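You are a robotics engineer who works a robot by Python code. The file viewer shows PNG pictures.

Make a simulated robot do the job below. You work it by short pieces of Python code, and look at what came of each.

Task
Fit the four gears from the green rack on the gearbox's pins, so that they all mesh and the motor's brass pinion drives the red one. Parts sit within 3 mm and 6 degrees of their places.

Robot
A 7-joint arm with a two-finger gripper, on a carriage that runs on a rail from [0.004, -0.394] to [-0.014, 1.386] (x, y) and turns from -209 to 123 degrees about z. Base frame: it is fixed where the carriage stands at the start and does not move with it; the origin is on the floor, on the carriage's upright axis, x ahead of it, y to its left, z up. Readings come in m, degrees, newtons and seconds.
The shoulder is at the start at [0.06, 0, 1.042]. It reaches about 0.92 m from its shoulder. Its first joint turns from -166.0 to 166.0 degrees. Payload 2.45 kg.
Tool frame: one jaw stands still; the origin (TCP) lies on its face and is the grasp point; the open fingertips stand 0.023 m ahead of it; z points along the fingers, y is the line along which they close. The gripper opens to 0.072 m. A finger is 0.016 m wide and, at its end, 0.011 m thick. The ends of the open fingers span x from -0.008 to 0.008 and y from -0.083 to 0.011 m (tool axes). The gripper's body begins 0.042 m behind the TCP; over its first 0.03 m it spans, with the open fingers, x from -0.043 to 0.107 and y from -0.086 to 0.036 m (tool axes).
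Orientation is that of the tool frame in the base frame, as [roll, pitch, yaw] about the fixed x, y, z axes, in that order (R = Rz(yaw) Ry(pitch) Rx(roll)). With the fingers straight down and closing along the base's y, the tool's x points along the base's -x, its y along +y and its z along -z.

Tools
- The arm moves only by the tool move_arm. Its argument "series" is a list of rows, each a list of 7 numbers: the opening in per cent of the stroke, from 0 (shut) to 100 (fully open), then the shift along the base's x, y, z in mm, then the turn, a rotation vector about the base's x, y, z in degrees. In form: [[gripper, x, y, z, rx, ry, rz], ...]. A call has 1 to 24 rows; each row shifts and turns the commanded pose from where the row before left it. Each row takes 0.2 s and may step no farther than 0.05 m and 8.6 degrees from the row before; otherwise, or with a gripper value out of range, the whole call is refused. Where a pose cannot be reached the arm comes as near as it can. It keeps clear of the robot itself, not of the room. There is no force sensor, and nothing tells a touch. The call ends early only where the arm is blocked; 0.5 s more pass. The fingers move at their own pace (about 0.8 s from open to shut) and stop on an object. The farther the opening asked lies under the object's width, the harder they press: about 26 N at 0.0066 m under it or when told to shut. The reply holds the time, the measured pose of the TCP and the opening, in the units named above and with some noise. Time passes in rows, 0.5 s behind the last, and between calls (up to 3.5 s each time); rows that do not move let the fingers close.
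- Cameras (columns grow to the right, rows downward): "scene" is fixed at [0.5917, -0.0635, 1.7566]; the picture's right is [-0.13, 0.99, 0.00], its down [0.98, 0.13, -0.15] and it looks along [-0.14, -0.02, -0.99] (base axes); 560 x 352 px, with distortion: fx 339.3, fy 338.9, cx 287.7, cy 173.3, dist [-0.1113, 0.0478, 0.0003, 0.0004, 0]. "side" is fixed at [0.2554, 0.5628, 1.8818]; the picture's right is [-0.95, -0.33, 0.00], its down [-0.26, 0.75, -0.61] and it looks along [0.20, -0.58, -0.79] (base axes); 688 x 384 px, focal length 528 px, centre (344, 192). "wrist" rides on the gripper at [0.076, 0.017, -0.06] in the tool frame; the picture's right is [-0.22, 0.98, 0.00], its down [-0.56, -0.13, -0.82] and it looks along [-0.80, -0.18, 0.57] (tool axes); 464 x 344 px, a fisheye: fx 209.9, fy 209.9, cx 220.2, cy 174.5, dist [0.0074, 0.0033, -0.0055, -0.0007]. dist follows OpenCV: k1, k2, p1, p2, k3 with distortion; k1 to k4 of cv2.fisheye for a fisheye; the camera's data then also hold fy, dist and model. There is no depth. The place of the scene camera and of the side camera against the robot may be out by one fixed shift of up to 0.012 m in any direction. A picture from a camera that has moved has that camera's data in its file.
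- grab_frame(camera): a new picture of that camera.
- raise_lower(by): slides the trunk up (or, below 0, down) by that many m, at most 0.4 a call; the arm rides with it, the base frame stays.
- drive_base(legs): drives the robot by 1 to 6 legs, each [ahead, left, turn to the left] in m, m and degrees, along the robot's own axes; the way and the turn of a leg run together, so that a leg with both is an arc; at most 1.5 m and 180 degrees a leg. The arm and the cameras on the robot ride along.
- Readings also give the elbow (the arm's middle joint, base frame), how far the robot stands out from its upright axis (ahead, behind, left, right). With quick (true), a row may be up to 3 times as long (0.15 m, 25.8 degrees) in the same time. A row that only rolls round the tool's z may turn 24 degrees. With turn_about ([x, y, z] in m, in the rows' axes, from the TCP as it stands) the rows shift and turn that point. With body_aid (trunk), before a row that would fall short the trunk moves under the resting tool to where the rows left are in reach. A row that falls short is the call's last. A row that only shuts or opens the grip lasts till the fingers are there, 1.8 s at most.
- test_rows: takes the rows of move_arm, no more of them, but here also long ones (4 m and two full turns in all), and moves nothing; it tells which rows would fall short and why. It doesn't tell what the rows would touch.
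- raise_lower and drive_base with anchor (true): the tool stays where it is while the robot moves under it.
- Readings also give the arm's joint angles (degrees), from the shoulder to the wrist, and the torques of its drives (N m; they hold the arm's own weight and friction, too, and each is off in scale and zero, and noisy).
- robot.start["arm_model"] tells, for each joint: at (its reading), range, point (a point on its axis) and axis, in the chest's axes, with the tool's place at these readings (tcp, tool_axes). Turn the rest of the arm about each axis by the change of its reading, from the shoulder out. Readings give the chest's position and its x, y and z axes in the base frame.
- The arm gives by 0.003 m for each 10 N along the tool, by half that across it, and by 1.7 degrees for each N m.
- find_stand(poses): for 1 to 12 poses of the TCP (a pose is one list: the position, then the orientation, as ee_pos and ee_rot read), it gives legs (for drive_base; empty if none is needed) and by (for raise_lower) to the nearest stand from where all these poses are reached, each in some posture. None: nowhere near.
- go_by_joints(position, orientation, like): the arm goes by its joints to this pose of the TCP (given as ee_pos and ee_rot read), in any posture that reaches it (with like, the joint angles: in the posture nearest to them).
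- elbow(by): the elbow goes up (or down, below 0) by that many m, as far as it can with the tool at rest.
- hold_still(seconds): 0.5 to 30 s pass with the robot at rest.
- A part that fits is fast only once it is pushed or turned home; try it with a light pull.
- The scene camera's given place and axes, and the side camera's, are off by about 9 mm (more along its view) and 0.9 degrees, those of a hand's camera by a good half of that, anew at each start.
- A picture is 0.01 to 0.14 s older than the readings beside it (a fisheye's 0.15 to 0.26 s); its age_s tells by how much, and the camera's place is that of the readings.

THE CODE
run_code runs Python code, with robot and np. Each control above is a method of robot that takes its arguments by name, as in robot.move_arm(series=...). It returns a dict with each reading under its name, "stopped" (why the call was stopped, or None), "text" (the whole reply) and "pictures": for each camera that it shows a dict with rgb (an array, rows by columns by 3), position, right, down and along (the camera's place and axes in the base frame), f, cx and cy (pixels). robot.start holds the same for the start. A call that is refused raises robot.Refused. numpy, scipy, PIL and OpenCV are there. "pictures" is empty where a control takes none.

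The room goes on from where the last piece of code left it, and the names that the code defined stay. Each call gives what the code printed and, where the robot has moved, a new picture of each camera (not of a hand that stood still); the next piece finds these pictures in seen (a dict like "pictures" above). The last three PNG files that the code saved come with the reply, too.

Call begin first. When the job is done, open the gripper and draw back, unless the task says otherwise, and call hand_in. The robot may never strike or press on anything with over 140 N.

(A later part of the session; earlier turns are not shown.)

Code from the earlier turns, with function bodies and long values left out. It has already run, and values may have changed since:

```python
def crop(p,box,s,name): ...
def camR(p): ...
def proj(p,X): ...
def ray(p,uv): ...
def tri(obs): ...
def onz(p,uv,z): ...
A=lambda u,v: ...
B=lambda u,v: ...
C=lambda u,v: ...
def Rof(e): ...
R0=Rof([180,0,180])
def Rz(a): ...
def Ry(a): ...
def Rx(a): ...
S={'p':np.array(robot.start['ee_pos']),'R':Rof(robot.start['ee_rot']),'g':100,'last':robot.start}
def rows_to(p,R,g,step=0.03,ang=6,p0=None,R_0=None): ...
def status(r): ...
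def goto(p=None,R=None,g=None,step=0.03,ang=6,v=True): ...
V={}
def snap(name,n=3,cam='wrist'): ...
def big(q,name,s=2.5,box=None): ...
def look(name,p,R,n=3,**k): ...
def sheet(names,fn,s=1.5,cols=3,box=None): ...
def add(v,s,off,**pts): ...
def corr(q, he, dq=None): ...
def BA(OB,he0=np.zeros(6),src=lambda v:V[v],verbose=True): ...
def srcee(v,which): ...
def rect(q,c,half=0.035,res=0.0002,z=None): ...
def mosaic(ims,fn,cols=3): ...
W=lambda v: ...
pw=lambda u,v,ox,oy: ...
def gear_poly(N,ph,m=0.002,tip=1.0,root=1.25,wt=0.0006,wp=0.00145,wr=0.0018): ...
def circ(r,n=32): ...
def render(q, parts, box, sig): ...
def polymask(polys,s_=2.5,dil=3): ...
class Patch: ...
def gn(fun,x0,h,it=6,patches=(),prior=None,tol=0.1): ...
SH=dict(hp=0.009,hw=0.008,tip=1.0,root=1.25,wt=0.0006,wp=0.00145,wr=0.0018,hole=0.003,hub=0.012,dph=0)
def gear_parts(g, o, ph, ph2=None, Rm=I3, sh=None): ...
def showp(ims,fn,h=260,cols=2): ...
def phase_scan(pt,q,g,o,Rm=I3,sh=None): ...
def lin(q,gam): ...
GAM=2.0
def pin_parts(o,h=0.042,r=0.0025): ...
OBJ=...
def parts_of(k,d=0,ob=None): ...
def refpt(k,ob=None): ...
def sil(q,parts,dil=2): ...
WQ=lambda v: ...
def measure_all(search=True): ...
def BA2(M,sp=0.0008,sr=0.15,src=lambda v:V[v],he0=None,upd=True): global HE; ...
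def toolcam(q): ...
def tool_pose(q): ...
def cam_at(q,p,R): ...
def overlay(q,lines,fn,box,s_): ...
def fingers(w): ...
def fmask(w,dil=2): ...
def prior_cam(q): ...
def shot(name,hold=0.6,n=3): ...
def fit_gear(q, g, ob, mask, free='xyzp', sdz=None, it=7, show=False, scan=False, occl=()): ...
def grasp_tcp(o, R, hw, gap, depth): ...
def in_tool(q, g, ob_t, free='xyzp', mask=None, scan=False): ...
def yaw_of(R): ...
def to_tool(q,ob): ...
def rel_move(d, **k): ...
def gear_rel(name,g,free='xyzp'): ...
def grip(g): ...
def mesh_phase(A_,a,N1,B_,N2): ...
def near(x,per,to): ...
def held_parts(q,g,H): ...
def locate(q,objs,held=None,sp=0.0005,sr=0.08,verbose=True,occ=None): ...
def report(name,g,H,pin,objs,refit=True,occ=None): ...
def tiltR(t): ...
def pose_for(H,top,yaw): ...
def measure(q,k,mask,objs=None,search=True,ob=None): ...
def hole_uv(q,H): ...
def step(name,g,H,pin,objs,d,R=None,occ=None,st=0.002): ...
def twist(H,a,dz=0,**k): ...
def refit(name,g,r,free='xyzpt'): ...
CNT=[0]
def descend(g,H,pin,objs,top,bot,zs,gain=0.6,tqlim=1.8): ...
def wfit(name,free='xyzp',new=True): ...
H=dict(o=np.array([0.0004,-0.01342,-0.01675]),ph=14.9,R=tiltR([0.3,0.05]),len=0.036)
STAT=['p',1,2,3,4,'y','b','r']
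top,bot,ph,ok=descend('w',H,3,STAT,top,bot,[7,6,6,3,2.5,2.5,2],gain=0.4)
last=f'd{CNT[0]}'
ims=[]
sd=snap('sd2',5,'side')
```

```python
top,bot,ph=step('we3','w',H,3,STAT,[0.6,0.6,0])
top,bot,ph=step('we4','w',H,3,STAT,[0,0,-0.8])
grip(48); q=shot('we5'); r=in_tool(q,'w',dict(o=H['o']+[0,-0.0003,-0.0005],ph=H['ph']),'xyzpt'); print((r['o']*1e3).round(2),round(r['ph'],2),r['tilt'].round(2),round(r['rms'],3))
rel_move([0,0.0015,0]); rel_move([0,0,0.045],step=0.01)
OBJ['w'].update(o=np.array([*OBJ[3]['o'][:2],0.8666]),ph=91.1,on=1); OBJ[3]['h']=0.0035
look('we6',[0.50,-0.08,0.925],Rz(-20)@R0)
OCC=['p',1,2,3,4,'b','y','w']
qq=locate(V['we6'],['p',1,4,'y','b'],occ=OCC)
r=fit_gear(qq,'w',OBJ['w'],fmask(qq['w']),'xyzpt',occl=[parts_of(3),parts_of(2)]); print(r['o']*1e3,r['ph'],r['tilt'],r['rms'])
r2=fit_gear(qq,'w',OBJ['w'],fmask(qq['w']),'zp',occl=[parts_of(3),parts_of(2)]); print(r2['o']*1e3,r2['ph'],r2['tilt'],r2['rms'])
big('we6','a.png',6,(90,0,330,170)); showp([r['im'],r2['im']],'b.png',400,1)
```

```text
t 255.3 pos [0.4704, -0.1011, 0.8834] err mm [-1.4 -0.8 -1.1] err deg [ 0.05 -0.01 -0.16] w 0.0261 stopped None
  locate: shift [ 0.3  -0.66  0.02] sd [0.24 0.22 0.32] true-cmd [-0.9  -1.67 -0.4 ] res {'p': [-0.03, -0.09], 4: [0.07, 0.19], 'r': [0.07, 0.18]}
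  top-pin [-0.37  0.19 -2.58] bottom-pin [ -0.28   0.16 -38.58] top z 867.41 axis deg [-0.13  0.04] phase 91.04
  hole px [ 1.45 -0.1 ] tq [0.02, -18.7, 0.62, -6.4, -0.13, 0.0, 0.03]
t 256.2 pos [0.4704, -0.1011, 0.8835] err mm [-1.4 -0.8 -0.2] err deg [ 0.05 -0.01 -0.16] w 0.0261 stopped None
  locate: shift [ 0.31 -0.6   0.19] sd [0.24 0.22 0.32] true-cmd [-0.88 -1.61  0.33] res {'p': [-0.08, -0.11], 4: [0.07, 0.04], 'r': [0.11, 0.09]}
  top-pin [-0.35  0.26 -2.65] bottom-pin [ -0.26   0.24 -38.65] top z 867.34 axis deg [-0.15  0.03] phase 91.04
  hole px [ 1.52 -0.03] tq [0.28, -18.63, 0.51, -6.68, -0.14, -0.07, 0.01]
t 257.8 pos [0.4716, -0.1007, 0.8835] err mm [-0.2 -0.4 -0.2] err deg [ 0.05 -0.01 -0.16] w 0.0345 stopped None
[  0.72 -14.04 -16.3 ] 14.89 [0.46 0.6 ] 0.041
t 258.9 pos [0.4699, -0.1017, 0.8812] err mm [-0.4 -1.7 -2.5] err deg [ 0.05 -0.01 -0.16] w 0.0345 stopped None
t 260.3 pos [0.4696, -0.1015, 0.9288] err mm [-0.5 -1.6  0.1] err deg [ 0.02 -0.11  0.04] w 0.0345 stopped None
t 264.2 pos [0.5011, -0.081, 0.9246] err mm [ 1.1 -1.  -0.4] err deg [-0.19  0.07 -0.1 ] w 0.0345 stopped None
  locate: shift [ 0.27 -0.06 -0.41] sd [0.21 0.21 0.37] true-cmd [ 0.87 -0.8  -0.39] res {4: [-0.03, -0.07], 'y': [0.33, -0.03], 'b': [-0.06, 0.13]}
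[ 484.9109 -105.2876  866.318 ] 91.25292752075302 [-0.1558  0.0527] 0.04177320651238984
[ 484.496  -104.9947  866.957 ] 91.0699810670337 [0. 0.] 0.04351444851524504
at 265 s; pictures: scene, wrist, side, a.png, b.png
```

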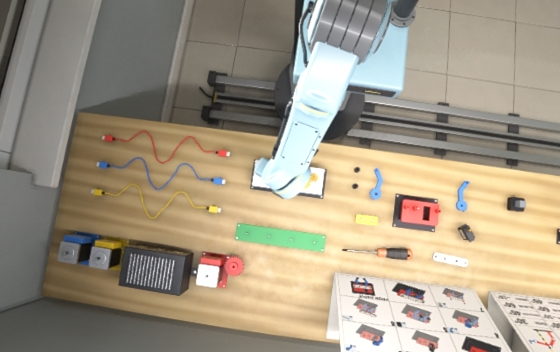

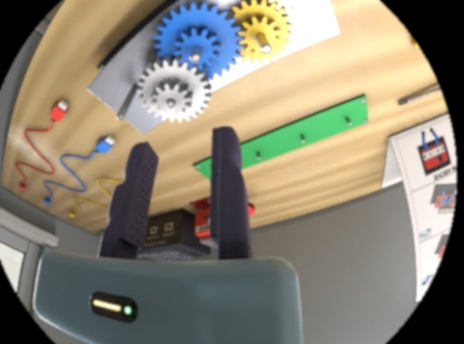

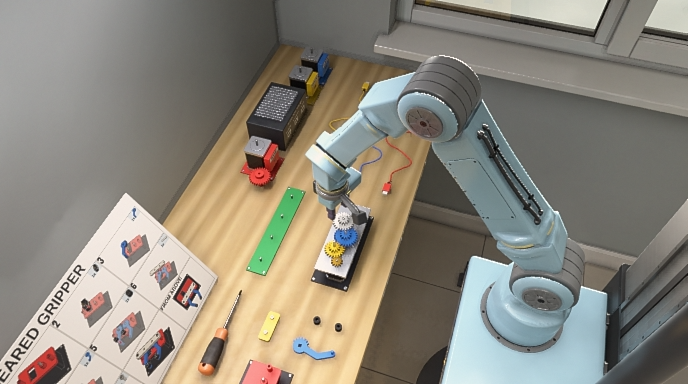

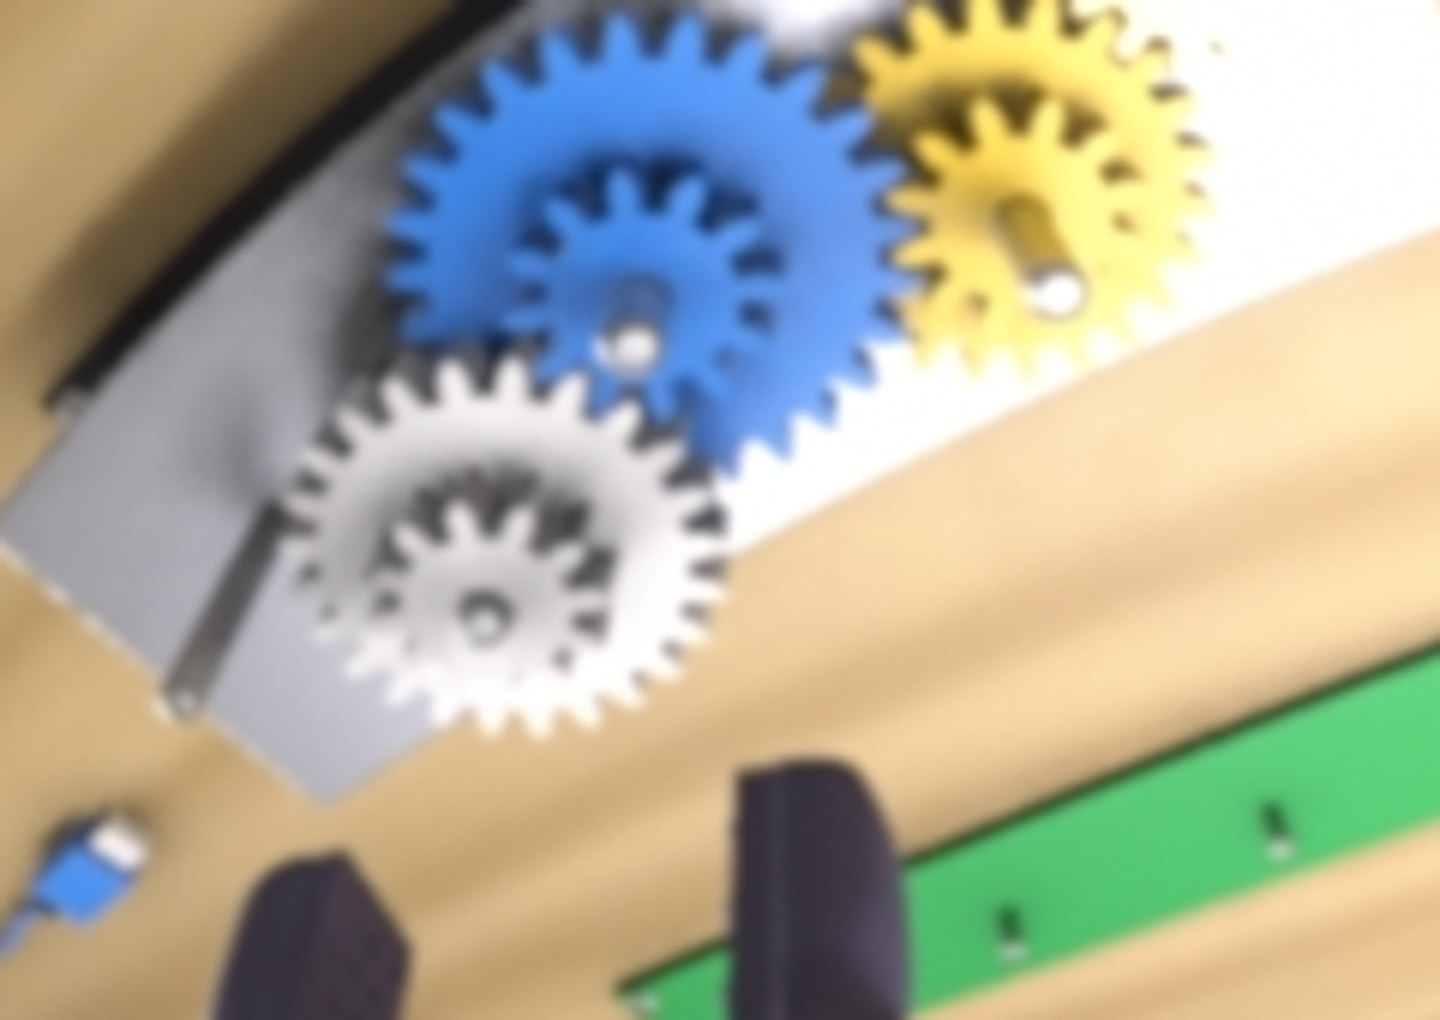

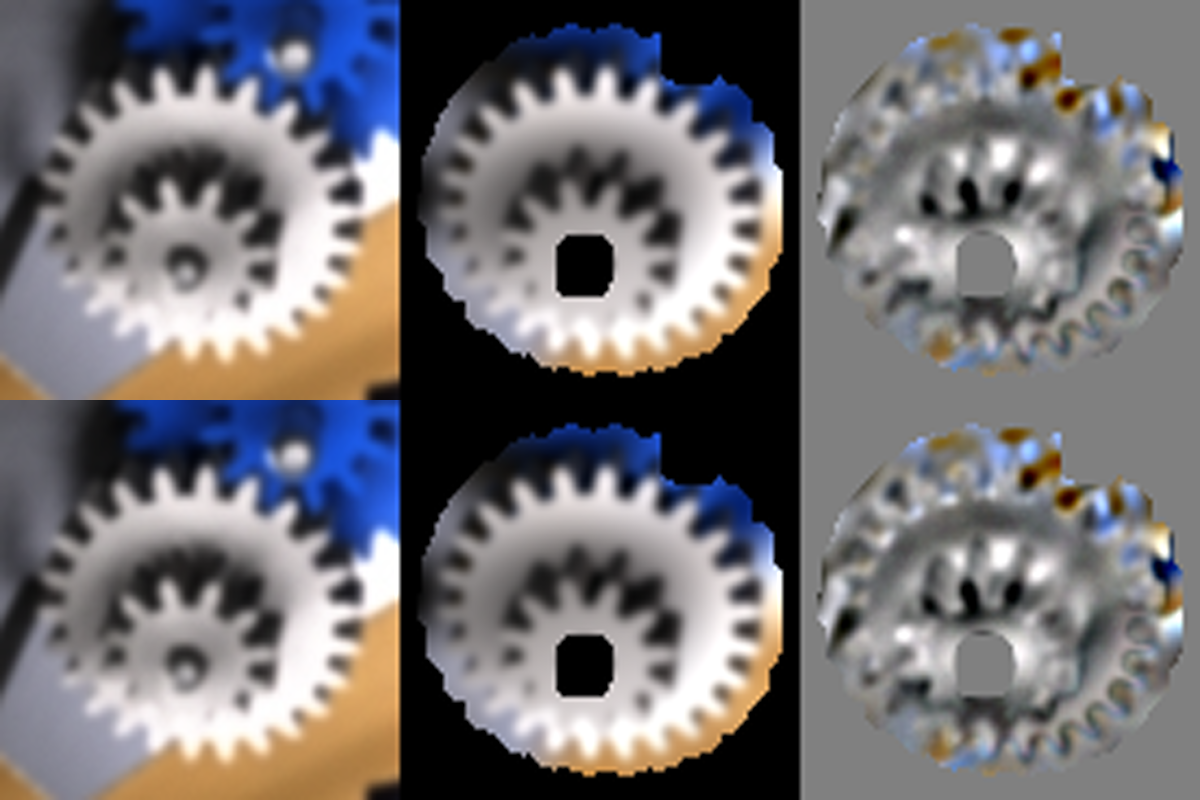

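```python
OBJ['w']['ph']=91.15
goto([0.60,-0.10,0.95],Rz(-50)@R0,50)
look('r0',[0.76,-0.14,0.91],Rz(-80)@R0)
look('r1',[0.775,-0.16,0.88],Rz(-80)@R0)
look('r2',[0.76,-0.192,0.915],Rz(-80)@R0)
look('r3',[0.72,-0.155,0.89],Rz(-40)@R0)
sheet(['r0','r1','r2','r3'],'a.png',3.6,2,(100,40,330,270))
```

```text
t 266.1 pos [0.6006, -0.1005, 0.9483] err mm [ 0.6 -0.5 -1.7] err deg [-0.18  0.37 -0.3 ] w 0.0359 stopped None
t 267.7 pos [0.761, -0.1405, 0.9099] err mm [ 1.  -0.5 -0.1] err deg [-0.12  0.08  0.1 ] w 0.0359 stopped None
t 269.2 pos [0.7761, -0.1612, 0.8807] err mm [ 1.1 -1.2  0.7] err deg [-0.12  0.08  0.1 ] w 0.0359 stopped None
t 270.6 pos [0.7608, -0.192, 0.9142] err mm [ 0.8  0.  -0.8] err deg [-0.03  0.2  -0.2 ] w 0.0359 stopped None
t 272.9 pos [0.7205, -0.1559, 0.8881] err mm [ 0.5 -0.9 -1.9] err deg [-0.05 -0.22 -0.3 ] w 0.0359 stopped None
at 273 s; pictures: scene, wrist, side, a.png
```

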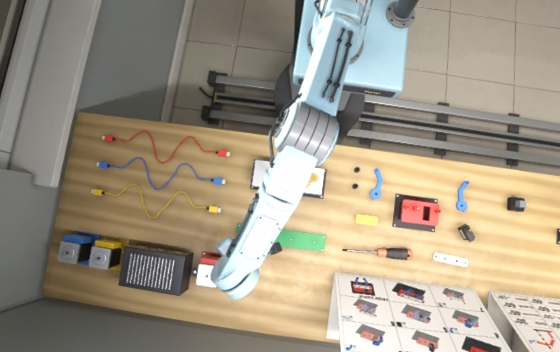

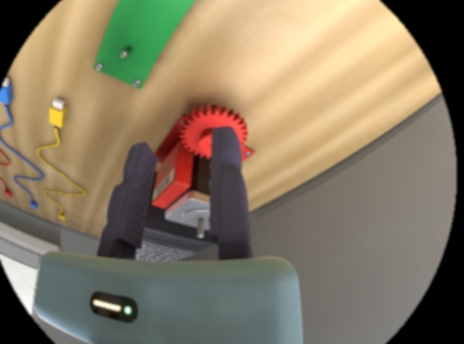

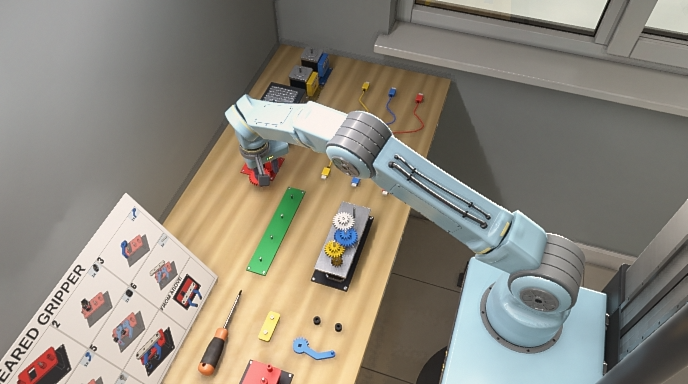

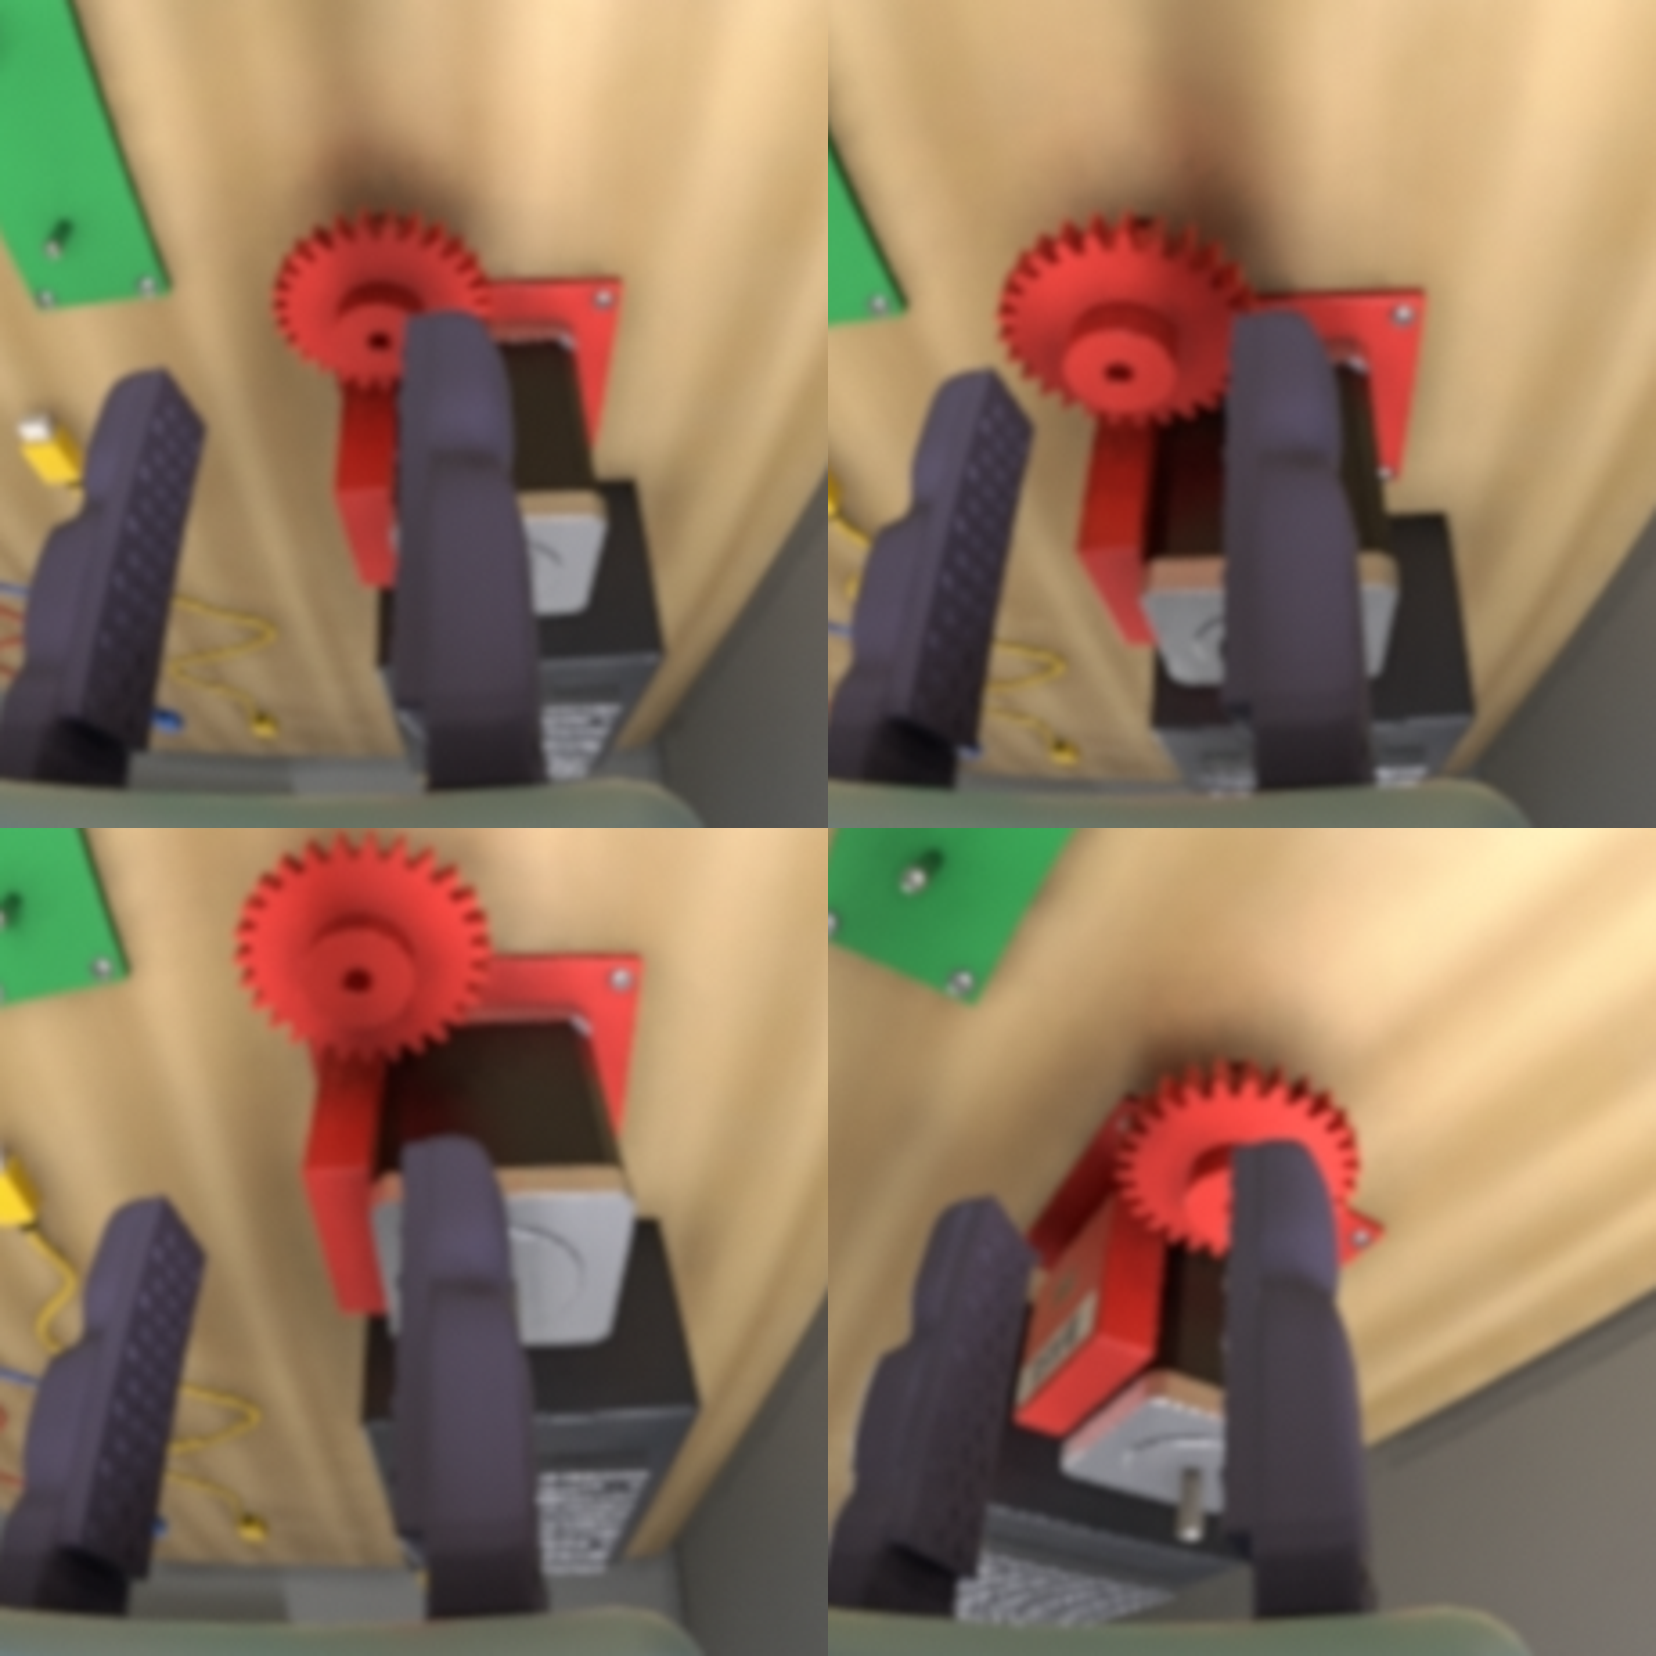

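```python
pr=lambda u,v,i: np.array([100+(u-828*(i%2))/3.6-.5,40+(v-828*(i//2))/3.6-.5])
PC=lambda v: prior_cam(V[v])
print('shaft top',tri([(PC('r3'),pr(1190,1533,3)),(WQ('h10'),np.array([90+352/6-.5,90+860/6-.5])),(WQ('w4'),pw(937,769,603,447)),(WQ('w1'),pw(653,298,603,0))]))
print('motor top corner far',tri([(PC('r0'),pr(603,514,0)),(PC('r1'),pr(1394,588,1)),(PC('r2'),pr(632,1194,2))]))
print('box corner',tri([(PC('r0'),pr(335,492,0)),(PC('r1'),pr(1077,552,1)),(PC('r2'),pr(303,1168,2)),(PC('r3'),pr(1101,1337,3))]))
print('psu corner',tri([(PC('r0'),pr(663,652,0)),(PC('r1'),pr(1475,713,1)),(PC('r2'),pr(699,1406,2))]))
OBJ['r']['sh']=dict(OBJ['b']['sh'],hp=0.010,hub=0.012)
for v in ('r0','r1','r2','r3'):
    q=lin(PC(v),GAM); r=fit_gear(q,'r',OBJ['r'],fmask(q['w']),'xyzp'); print(v,r['o']*1e3,r['ph'],r['rms'])
ims=[]
for v in ('r1','r2'):
    q=lin(PC(v),GAM); pt=Patch(q,parts_of('r'),fmask(q['w']),sig=1.2)
    f=lambda x,show=False: pt.res(q,gear_parts('r',x[:3],x[3],sh=dict(SH,**dict(OBJ['r']['sh'],hp=x[4],hub=x[5]))),None,show)
    x,rms,sd=gn(f,[*OBJ['r']['o'],0.55,.01,.012],[2e-4,2e-4,2e-4,.4,2e-4,2e-4],8,[pt]); print(v,x,rms); ims.append(f(x,True))
showp(ims,'a.png',400,1)
```

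```text
shaft top (array([ 0.7777, -0.258 ,  0.878 ]), [[1.0, -0.7], [-0.3, -1.2], [0.1, 0.4], [-0.6, 1.3]])
motor top corner far (array([ 0.8034, -0.2285,  0.8592]), [[-0.2, 0.8], [-0.3, -0.8], [0.5, -0.2]])
box corner (array([ 0.7326, -0.2287,  0.8487]), [[-0.1, 0.1], [-0.3, -0.2], [0.3, 0.5], [0.3, -0.3]])
psu corner (array([ 0.8425, -0.3288,  0.8581]), [[0.1, 0.0], [-0.2, -0.0], [0.0, 0.0]])
r0 [ 747.4357 -194.8977  826.5044] 0.5743860867595864 0.013081119358227849
r1 [ 747.2553 -195.1676  826.0509] 0.8077026187552073 0.01312299576469525
r2 [ 746.8854 -195.6415  825.5817] 0.6267680540899994 0.015771317963722453
r3 [ 746.8022 -195.3519  826.5639] 0.3573406969485486 0.017257264371685226
r1 [ 0.7473 -0.195   0.8261  0.6716  0.0097  0.0118] 0.012955302074140801
r2 [ 0.747  -0.1953  0.8254  0.6918  0.0091  0.0114] 0.01539329701811755
at 273 s; pictures: a.png
```

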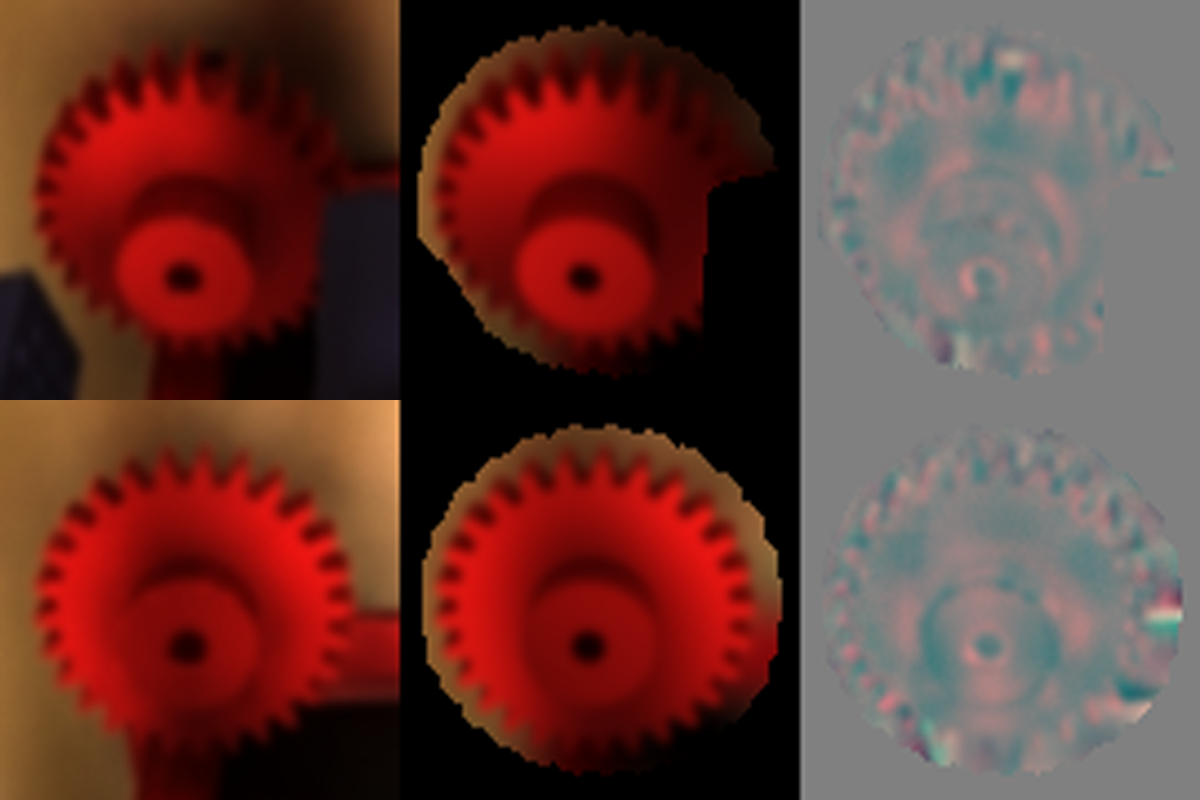

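```python
OBJ['r']['sh'].update(hp=0.0097,hub=0.0118); OBJ['r'].update(o=np.array([0.7472,-0.1952,0.8262]),ph=0.65)
YAW=-85; Rg=Rz(YAW)@R0; BIAS=np.array([0.0007,-0.0006,-0.0005])
tg=grasp_tcp(OBJ['r']['o'],Rg,0.0118,0.003,0.0074); print(tg)
goto([0.745,-0.17,0.905],Rg)
goto(tg+[0,0,0.05]-BIAS,Rg); r=gear_rel('r4','r','xyzpt')
goto(tg+[0,0,0.02]-BIAS,Rg,step=0.01); r=gear_rel('r5','r','xyzpt')
rel_move(r['o']-np.array([0,-0.0145,-0.021]),step=0.005); r=gear_rel('r6','r','xyzpt'); print(to_tool(V['r6'],OBJ['r'])['o']*1e3)
rel_move(r['o']-np.array([0,-0.0135,-0.0163]),step=0.002); r=gear_rel('r7','r','xyzpt'); print(to_tool(V['r7'],OBJ['r'])['o']*1e3)
showp([r['im']],'a.png',400,1); big('r7','b.png',6,(110,70,290,220))
```

```text
[ 0.7619 -0.1939  0.8418]
t 275.5 pos [0.7455, -0.1708, 0.9047] err mm [ 0.5 -0.8 -0.3] err deg [-0.23  0.28 -0.1 ] w 0.0359 stopped None
t 276.4 pos [0.7603, -0.1945, 0.8927] err mm [-0.9 -1.2  0.4] err deg [-0.12  0.19  0.1 ] w 0.0359 stopped None
in tool mm [ -0.69 -13.57 -66.14] ph 85.28 mod30 25.28 tilt [-0.36  0.09] rms 0.017 w 0.0359
t 278.0 pos [0.7615, -0.1948, 0.8632] err mm [ 0.3 -1.5  0.9] err deg [-0.02  0.2   0.  ] w 0.0359 stopped None
in tool mm [ -0.69 -14.27 -35.81] ph 85.4 mod30 25.4 tilt [-0.14  0.3 ] rms 0.018 w 0.0359
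t 279.6 pos [0.7616, -0.1937, 0.8475] err mm [ 0.2 -1.1  0. ] err deg [-0.02  0.2   0.  ] w 0.0359 stopped None
in tool mm [ -0.16 -14.93 -21.31] ph 85.68 mod30 25.68 tilt [ 0.24 -0.26] rms 0.021 w 0.0359
[ -0.1232 -15.2956 -21.6025]
t 281.2 pos [0.7607, -0.1938, 0.8409] err mm [ 0.7 -1.2 -1.6] err deg [-0.02  0.2   0.1 ] w 0.0359 stopped None
in tool mm [ -0.34 -13.07 -15.13] ph 85.64 mod30 25.64 tilt [ 0.37 -0.2 ] rms 0.021 w 0.0359
[  0.1551 -13.6066 -15.9683]
at 282 s; pictures: scene, wrist, side, a.png, b.png
```

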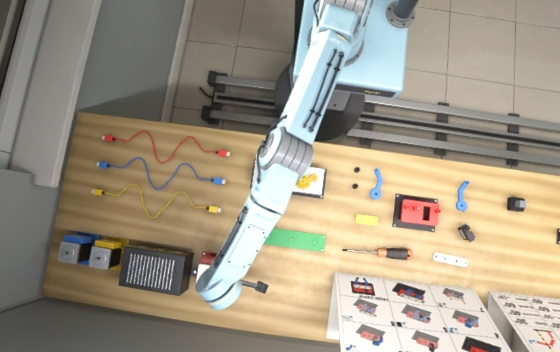

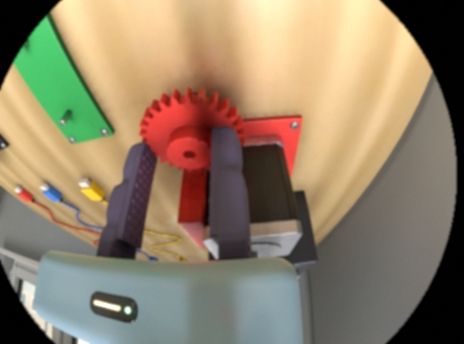

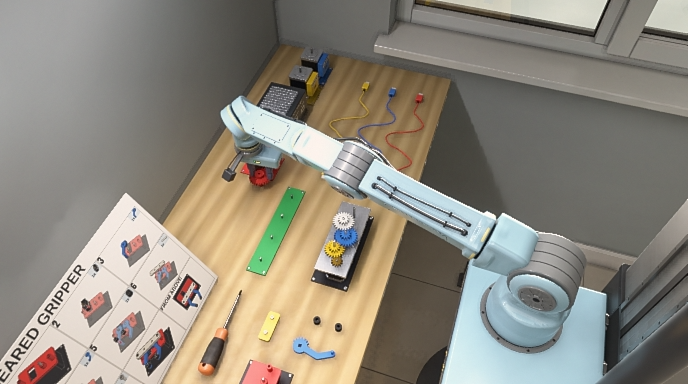

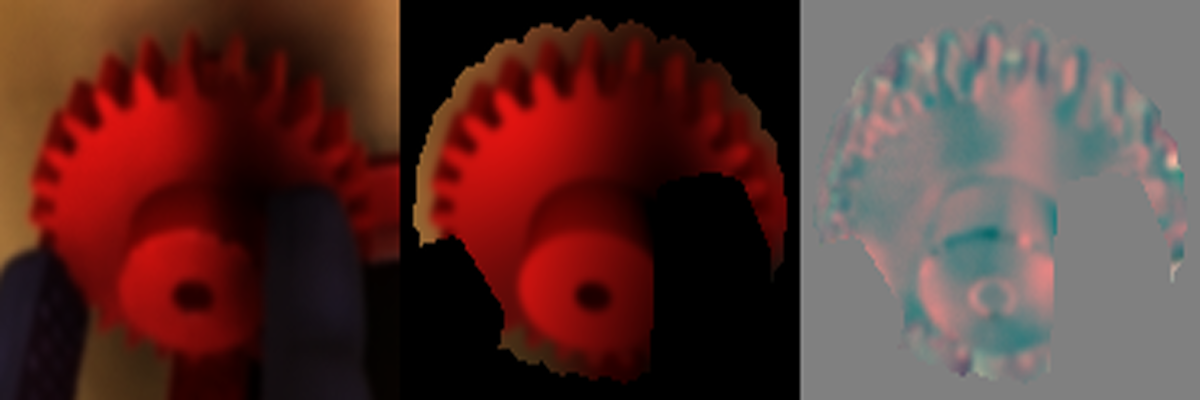

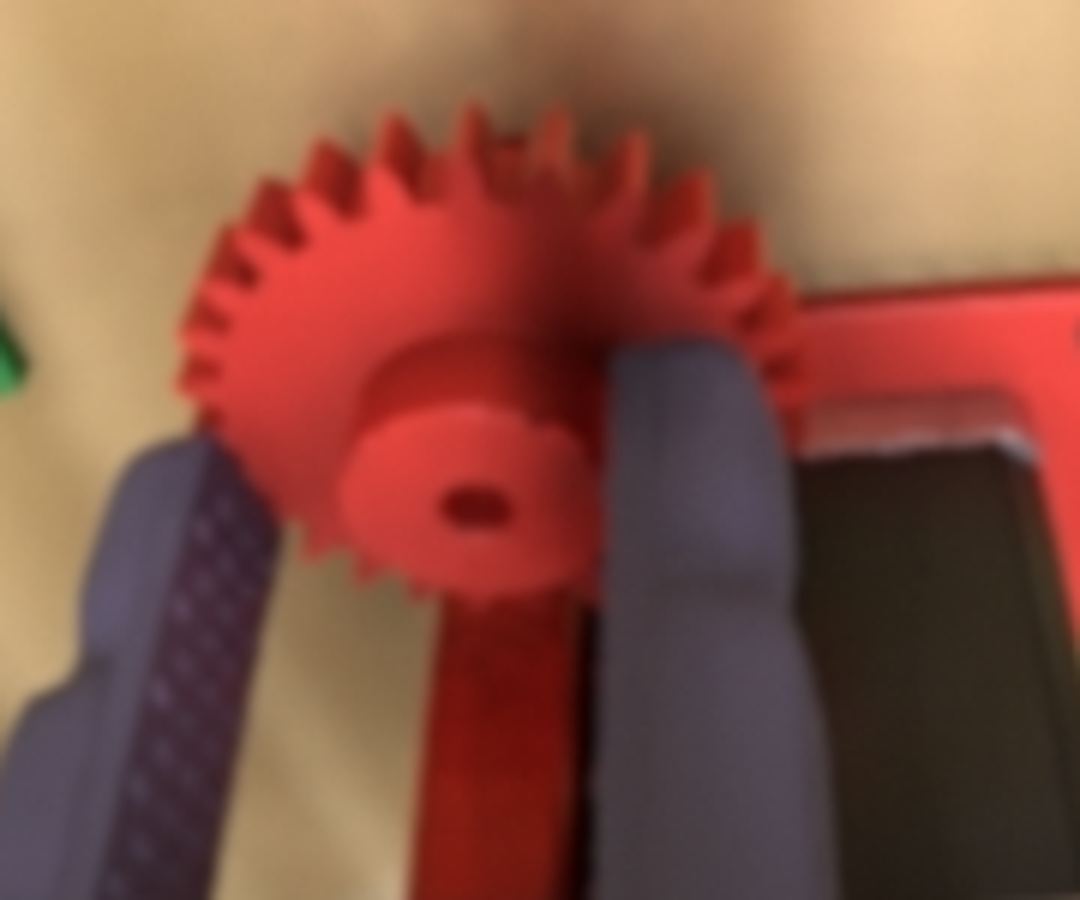

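```python
rel_move([-0.0002,-0.0008,0.0007]); r=gear_rel('r8','r','xyzpt')
if r['o'][1]<-0.0128: rel_move([0,r['o'][1]+0.0123,0]); r=gear_rel('r8b','r','xyzpt')
if abs(r['tilt']).max()<1.2:
    grip(39); grip(15); rb=refit('r9','r',r)
    goto(S['p']+[0,0.001,0.006],step=0.003); goto(S['p']+[0,0.012,0.012],step=0.005); rb2=refit('r10','r',rb)
    goto(S['p']+[0,0.06,0.03],step=0.015); rb3=refit('r11','r',rb)
    goto([0.72,-0.08,0.93],step=0.02); rb4=refit('r12','r',rb)
    showp([rb['im'],rb2['im'],rb3['im'],rb4['im']],'a.png',300,2)
```

```text
t 282.2 pos [0.7604, -0.1938, 0.8434] err mm [ 1.2 -1.4  0.2] err deg [-0.02  0.2   0.  ] w 0.0359 stopped None
in tool mm [ -0.24 -13.04 -16.3 ] ph 85.58 mod30 25.58 tilt [0.13 0.12] rms 0.019 w 0.0359
t 283.3 pos [0.7596, -0.1929, 0.8425] err mm [ 1.2 -0.4 -0.7] err deg [-0.02  0.2   0.  ] w 0.0359 stopped None
in tool mm [  0.47 -11.8  -15.98] ph 85.81 mod30 25.81 tilt [0.42 0.15] rms 0.021 w 0.0359
t 284.4 pos [0.7597, -0.1931, 0.8425] err mm [ 1.3 -0.6 -0.7] err deg [-0.02  0.2   0.  ] w 0.0279 stopped None
t 285.0 pos [0.7597, -0.1931, 0.8424] err mm [ 1.3 -0.6 -0.8] err deg [-0.02  0.2   0.  ] w 0.0217 stopped None
in hand [  1.44 -11.74 -16.81] 86.51 [-0.25 -0.43] 0.033 w 0.0211
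t 286.5 pos [0.761, -0.1934, 0.8473] err mm [ 2.6 -1.9 -1.9] err deg [-0.02  0.2   0.  ] w 0.0211 stopped None
t 287.7 pos [0.7595, -0.1805, 0.8618] err mm [ 1.1 -1.   0.6] err deg [-0.02  0.2   0.  ] w 0.0211 stopped None
in hand [  4.26 -12.8  -20.7 ] 83.36 [-7.99 -9.08] 0.031 w 0.0211
t 289.7 pos [0.7601, -0.1202, 0.8916] err mm [ 1.7 -0.7  0.4] err deg [-0.12  0.19 -0.  ] w 0.0211 stopped None
in hand [  3.23 -12.11 -20.62] 84.92 [ -6.86 -12.3 ] 0.037 w 0.0211
t 291.5 pos [0.7205, -0.0823, 0.9293] err mm [ 0.5 -2.3 -0.7] err deg [-0.12  0.19 -0.  ] w 0.0211 stopped None
in hand [  2.31 -13.56 -19.63] 89.78 [  4.1  -13.79] 0.042 w 0.0211
at 292 s; pictures: scene, wrist, side, a.png
```

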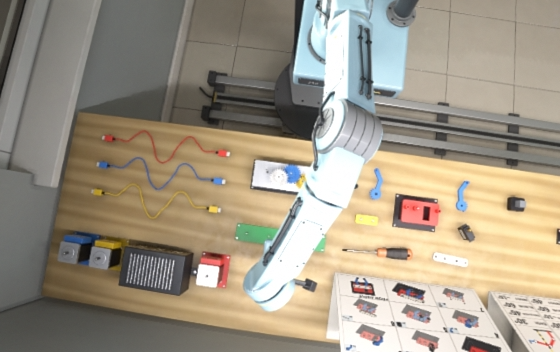

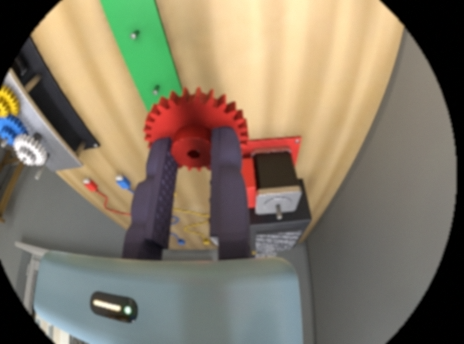

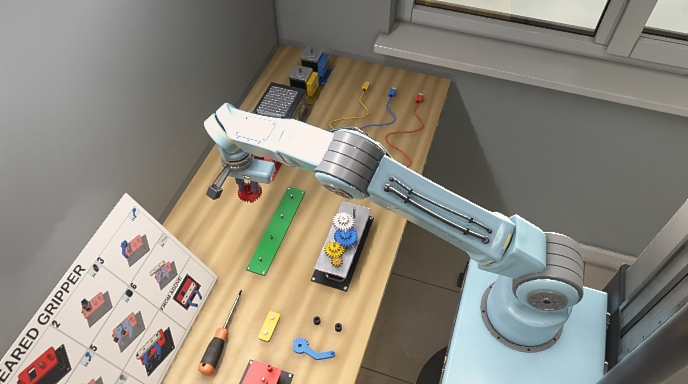

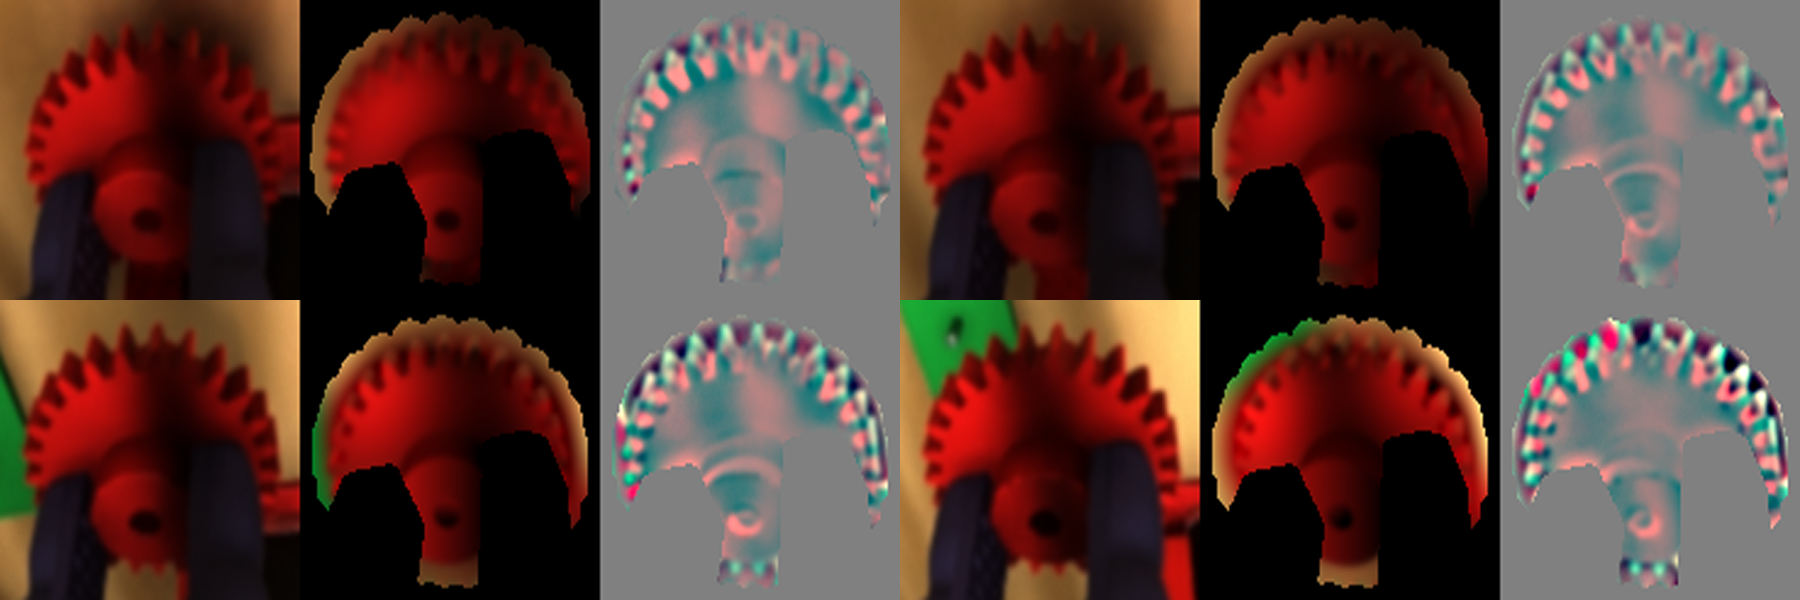

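```python
ims=[]
for v in ('r9','r10','r11','r12'):
    r=in_tool(V[v],'r',dict(o=np.array([0.0005,-0.0112,-0.016]),ph=85.7),'xyzp',scan=6.75)
    r=in_tool(V[v],'r',dict(o=r['o'],ph=r['ph']),'xyzpt'); print(v,(r['o']*1e3).round(2),round(r['ph'],2),r['tilt'].round(2),round(r['rms'],3)); ims.append(r['im'])
showp(ims,'a.png',300,2)
```

```text
r9 [  0.73 -11.25 -16.17] 80.37 [0. 0.] 0.024
r10 [  0.76 -11.21 -16.23] 80.46 [0.18 0.21] 0.021
r11 [  0.69 -11.1  -16.19] 80.64 [0. 0.] 0.027
r12 [  0.55 -11.05 -16.07] 80.69 [0.13 0.25] 0.027
at 292 s; pictures: a.png
```

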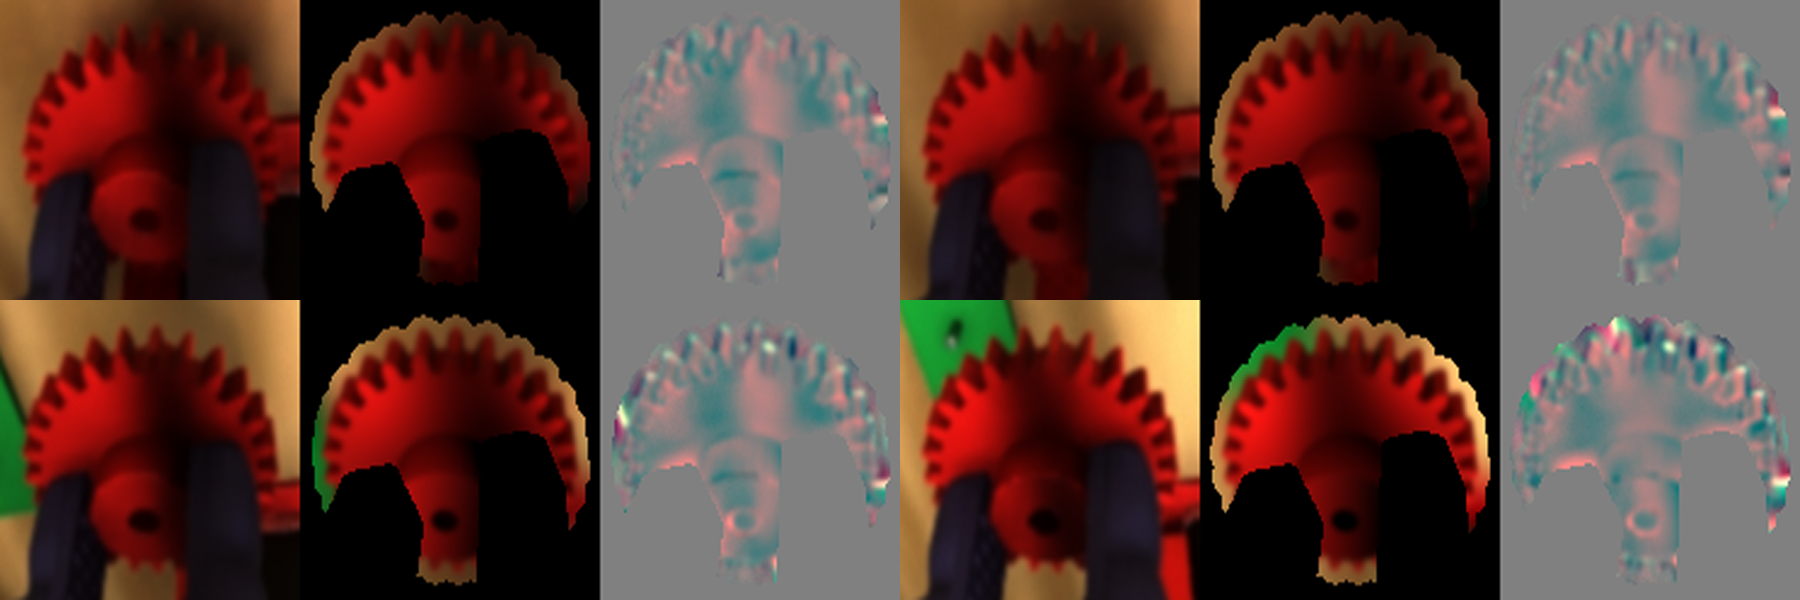

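```python
H=dict(o=np.array([0.00068,-0.01115,-0.01617]),ph=80.55,R=tiltR([0.15,0.2]),len=0.0455)
b=mesh_phase(OBJ[3]['o'],OBJ['w']['ph'],12,OBJ[4]['o'],27)
goto([0.62,-0.12,0.965],Rz(-30)@R0,step=0.02,ang=5)
STAT=['p',1,4,'y','b','w']; OCC=['p',1,2,3,4,'b','y','w']
BIAS=np.array([-0.0005,-0.0008,-0.0005])
for i,y_ in enumerate((0,55)):
    YAW=near(b-H['ph'],360/27,y_); PHT=YAW+H['ph']; print(b,YAW,PHT)
    p,R=pose_for(H,[*OBJ[4]['o'][:2],0.935],YAW+0.2); goto(p-BIAS,R,step=0.02,ang=5)
    p,R=pose_for(H,[*OBJ[4]['o'][:2],0.922],YAW+0.2); goto(p-BIAS,R,step=0.006)
    top,bot,ph=report(f'rp{i}','r',H,4,STAT,True,OCC); print(hole_uv(V[f'rp{i}'],H))
sheet(['rp0','rp1'],'a.png',3.2,2,(80,0,360,220)); showp([m['im'] for m in S['qq']['M'].values()]+[S['fit']['im']],'b.png',200,2)
```

```text
t 294.6 pos [0.6201, -0.1202, 0.9647] err mm [ 0.1 -0.2 -0.3] err deg [-0.14 -0.04 -0.4 ] w 0.0211 stopped None
11.72329988063409 -2.160033452699243 78.38996654730076
t 296.7 pos [0.4717, -0.1302, 0.9511] err mm [ 1.4 -1.  -0.5] err deg [ 0.05 -0.   -0.24] w 0.0211 stopped None
t 297.8 pos [0.4708, -0.1311, 0.9377] err mm [ 0.5 -1.9 -0.9] err deg [ 0.05 -0.   -0.34] w 0.0211 stopped None
  in hand [  0.72 -11.02 -16.2 ] 80.44 [-0.    0.76] 0.04
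  locate: shift [ 0.28 -0.11 -0.22] sd [0.25 0.23 0.3 ] true-cmd [ 0.76 -1.5  -0.71] res {'p': [0.04, -0.13], 4: [-0.05, -0.31], 'y': [0.3, 0.16], 'b': [0.0, -0.04], 'w': [-0.06, 0.1]}
  top-pin [ 1.2  -0.68 51.33] bottom-pin [ 1.25 -0.62  5.83] top z 921.77 axis deg [-0.05 -0.08] phase 78.22
[0.1067 0.0614]
11.72329988063409 51.173299880634104 131.7232998806341
t 300.9 pos [0.4632, -0.1355, 0.9511] err mm [ 1.7 -1.5 -0.5] err deg [ 0.03  0.04 -0.27] w 0.0211 stopped None
t 302.0 pos [0.4635, -0.1352, 0.9389] err mm [ 2.  -1.2  0.3] err deg [-0.03 -0.04 -0.37] w 0.0211 stopped None
  in hand [  0.58 -11.   -16.06] 80.34 [0.1  0.92] 0.043
  locate: shift [-0.23 -0.25 -0.03] sd [0.31 0.31 0.38] true-cmd [ 0.36 -1.48  0.  ] res {'p': [0.05, -0.3], 1: [-0.15, -0.58], 4: [0.11, 0.21], 'b': [-0.08, 0.25]}
  top-pin [ 0.84 -0.74 52.08] bottom-pin [ 0.91 -0.76  6.58] top z 922.52 axis deg [-0.09  0.02] phase 131.54
[-0.5076  0.0848]
at 303 s; pictures: scene, wrist, side, a.png, b.png
```

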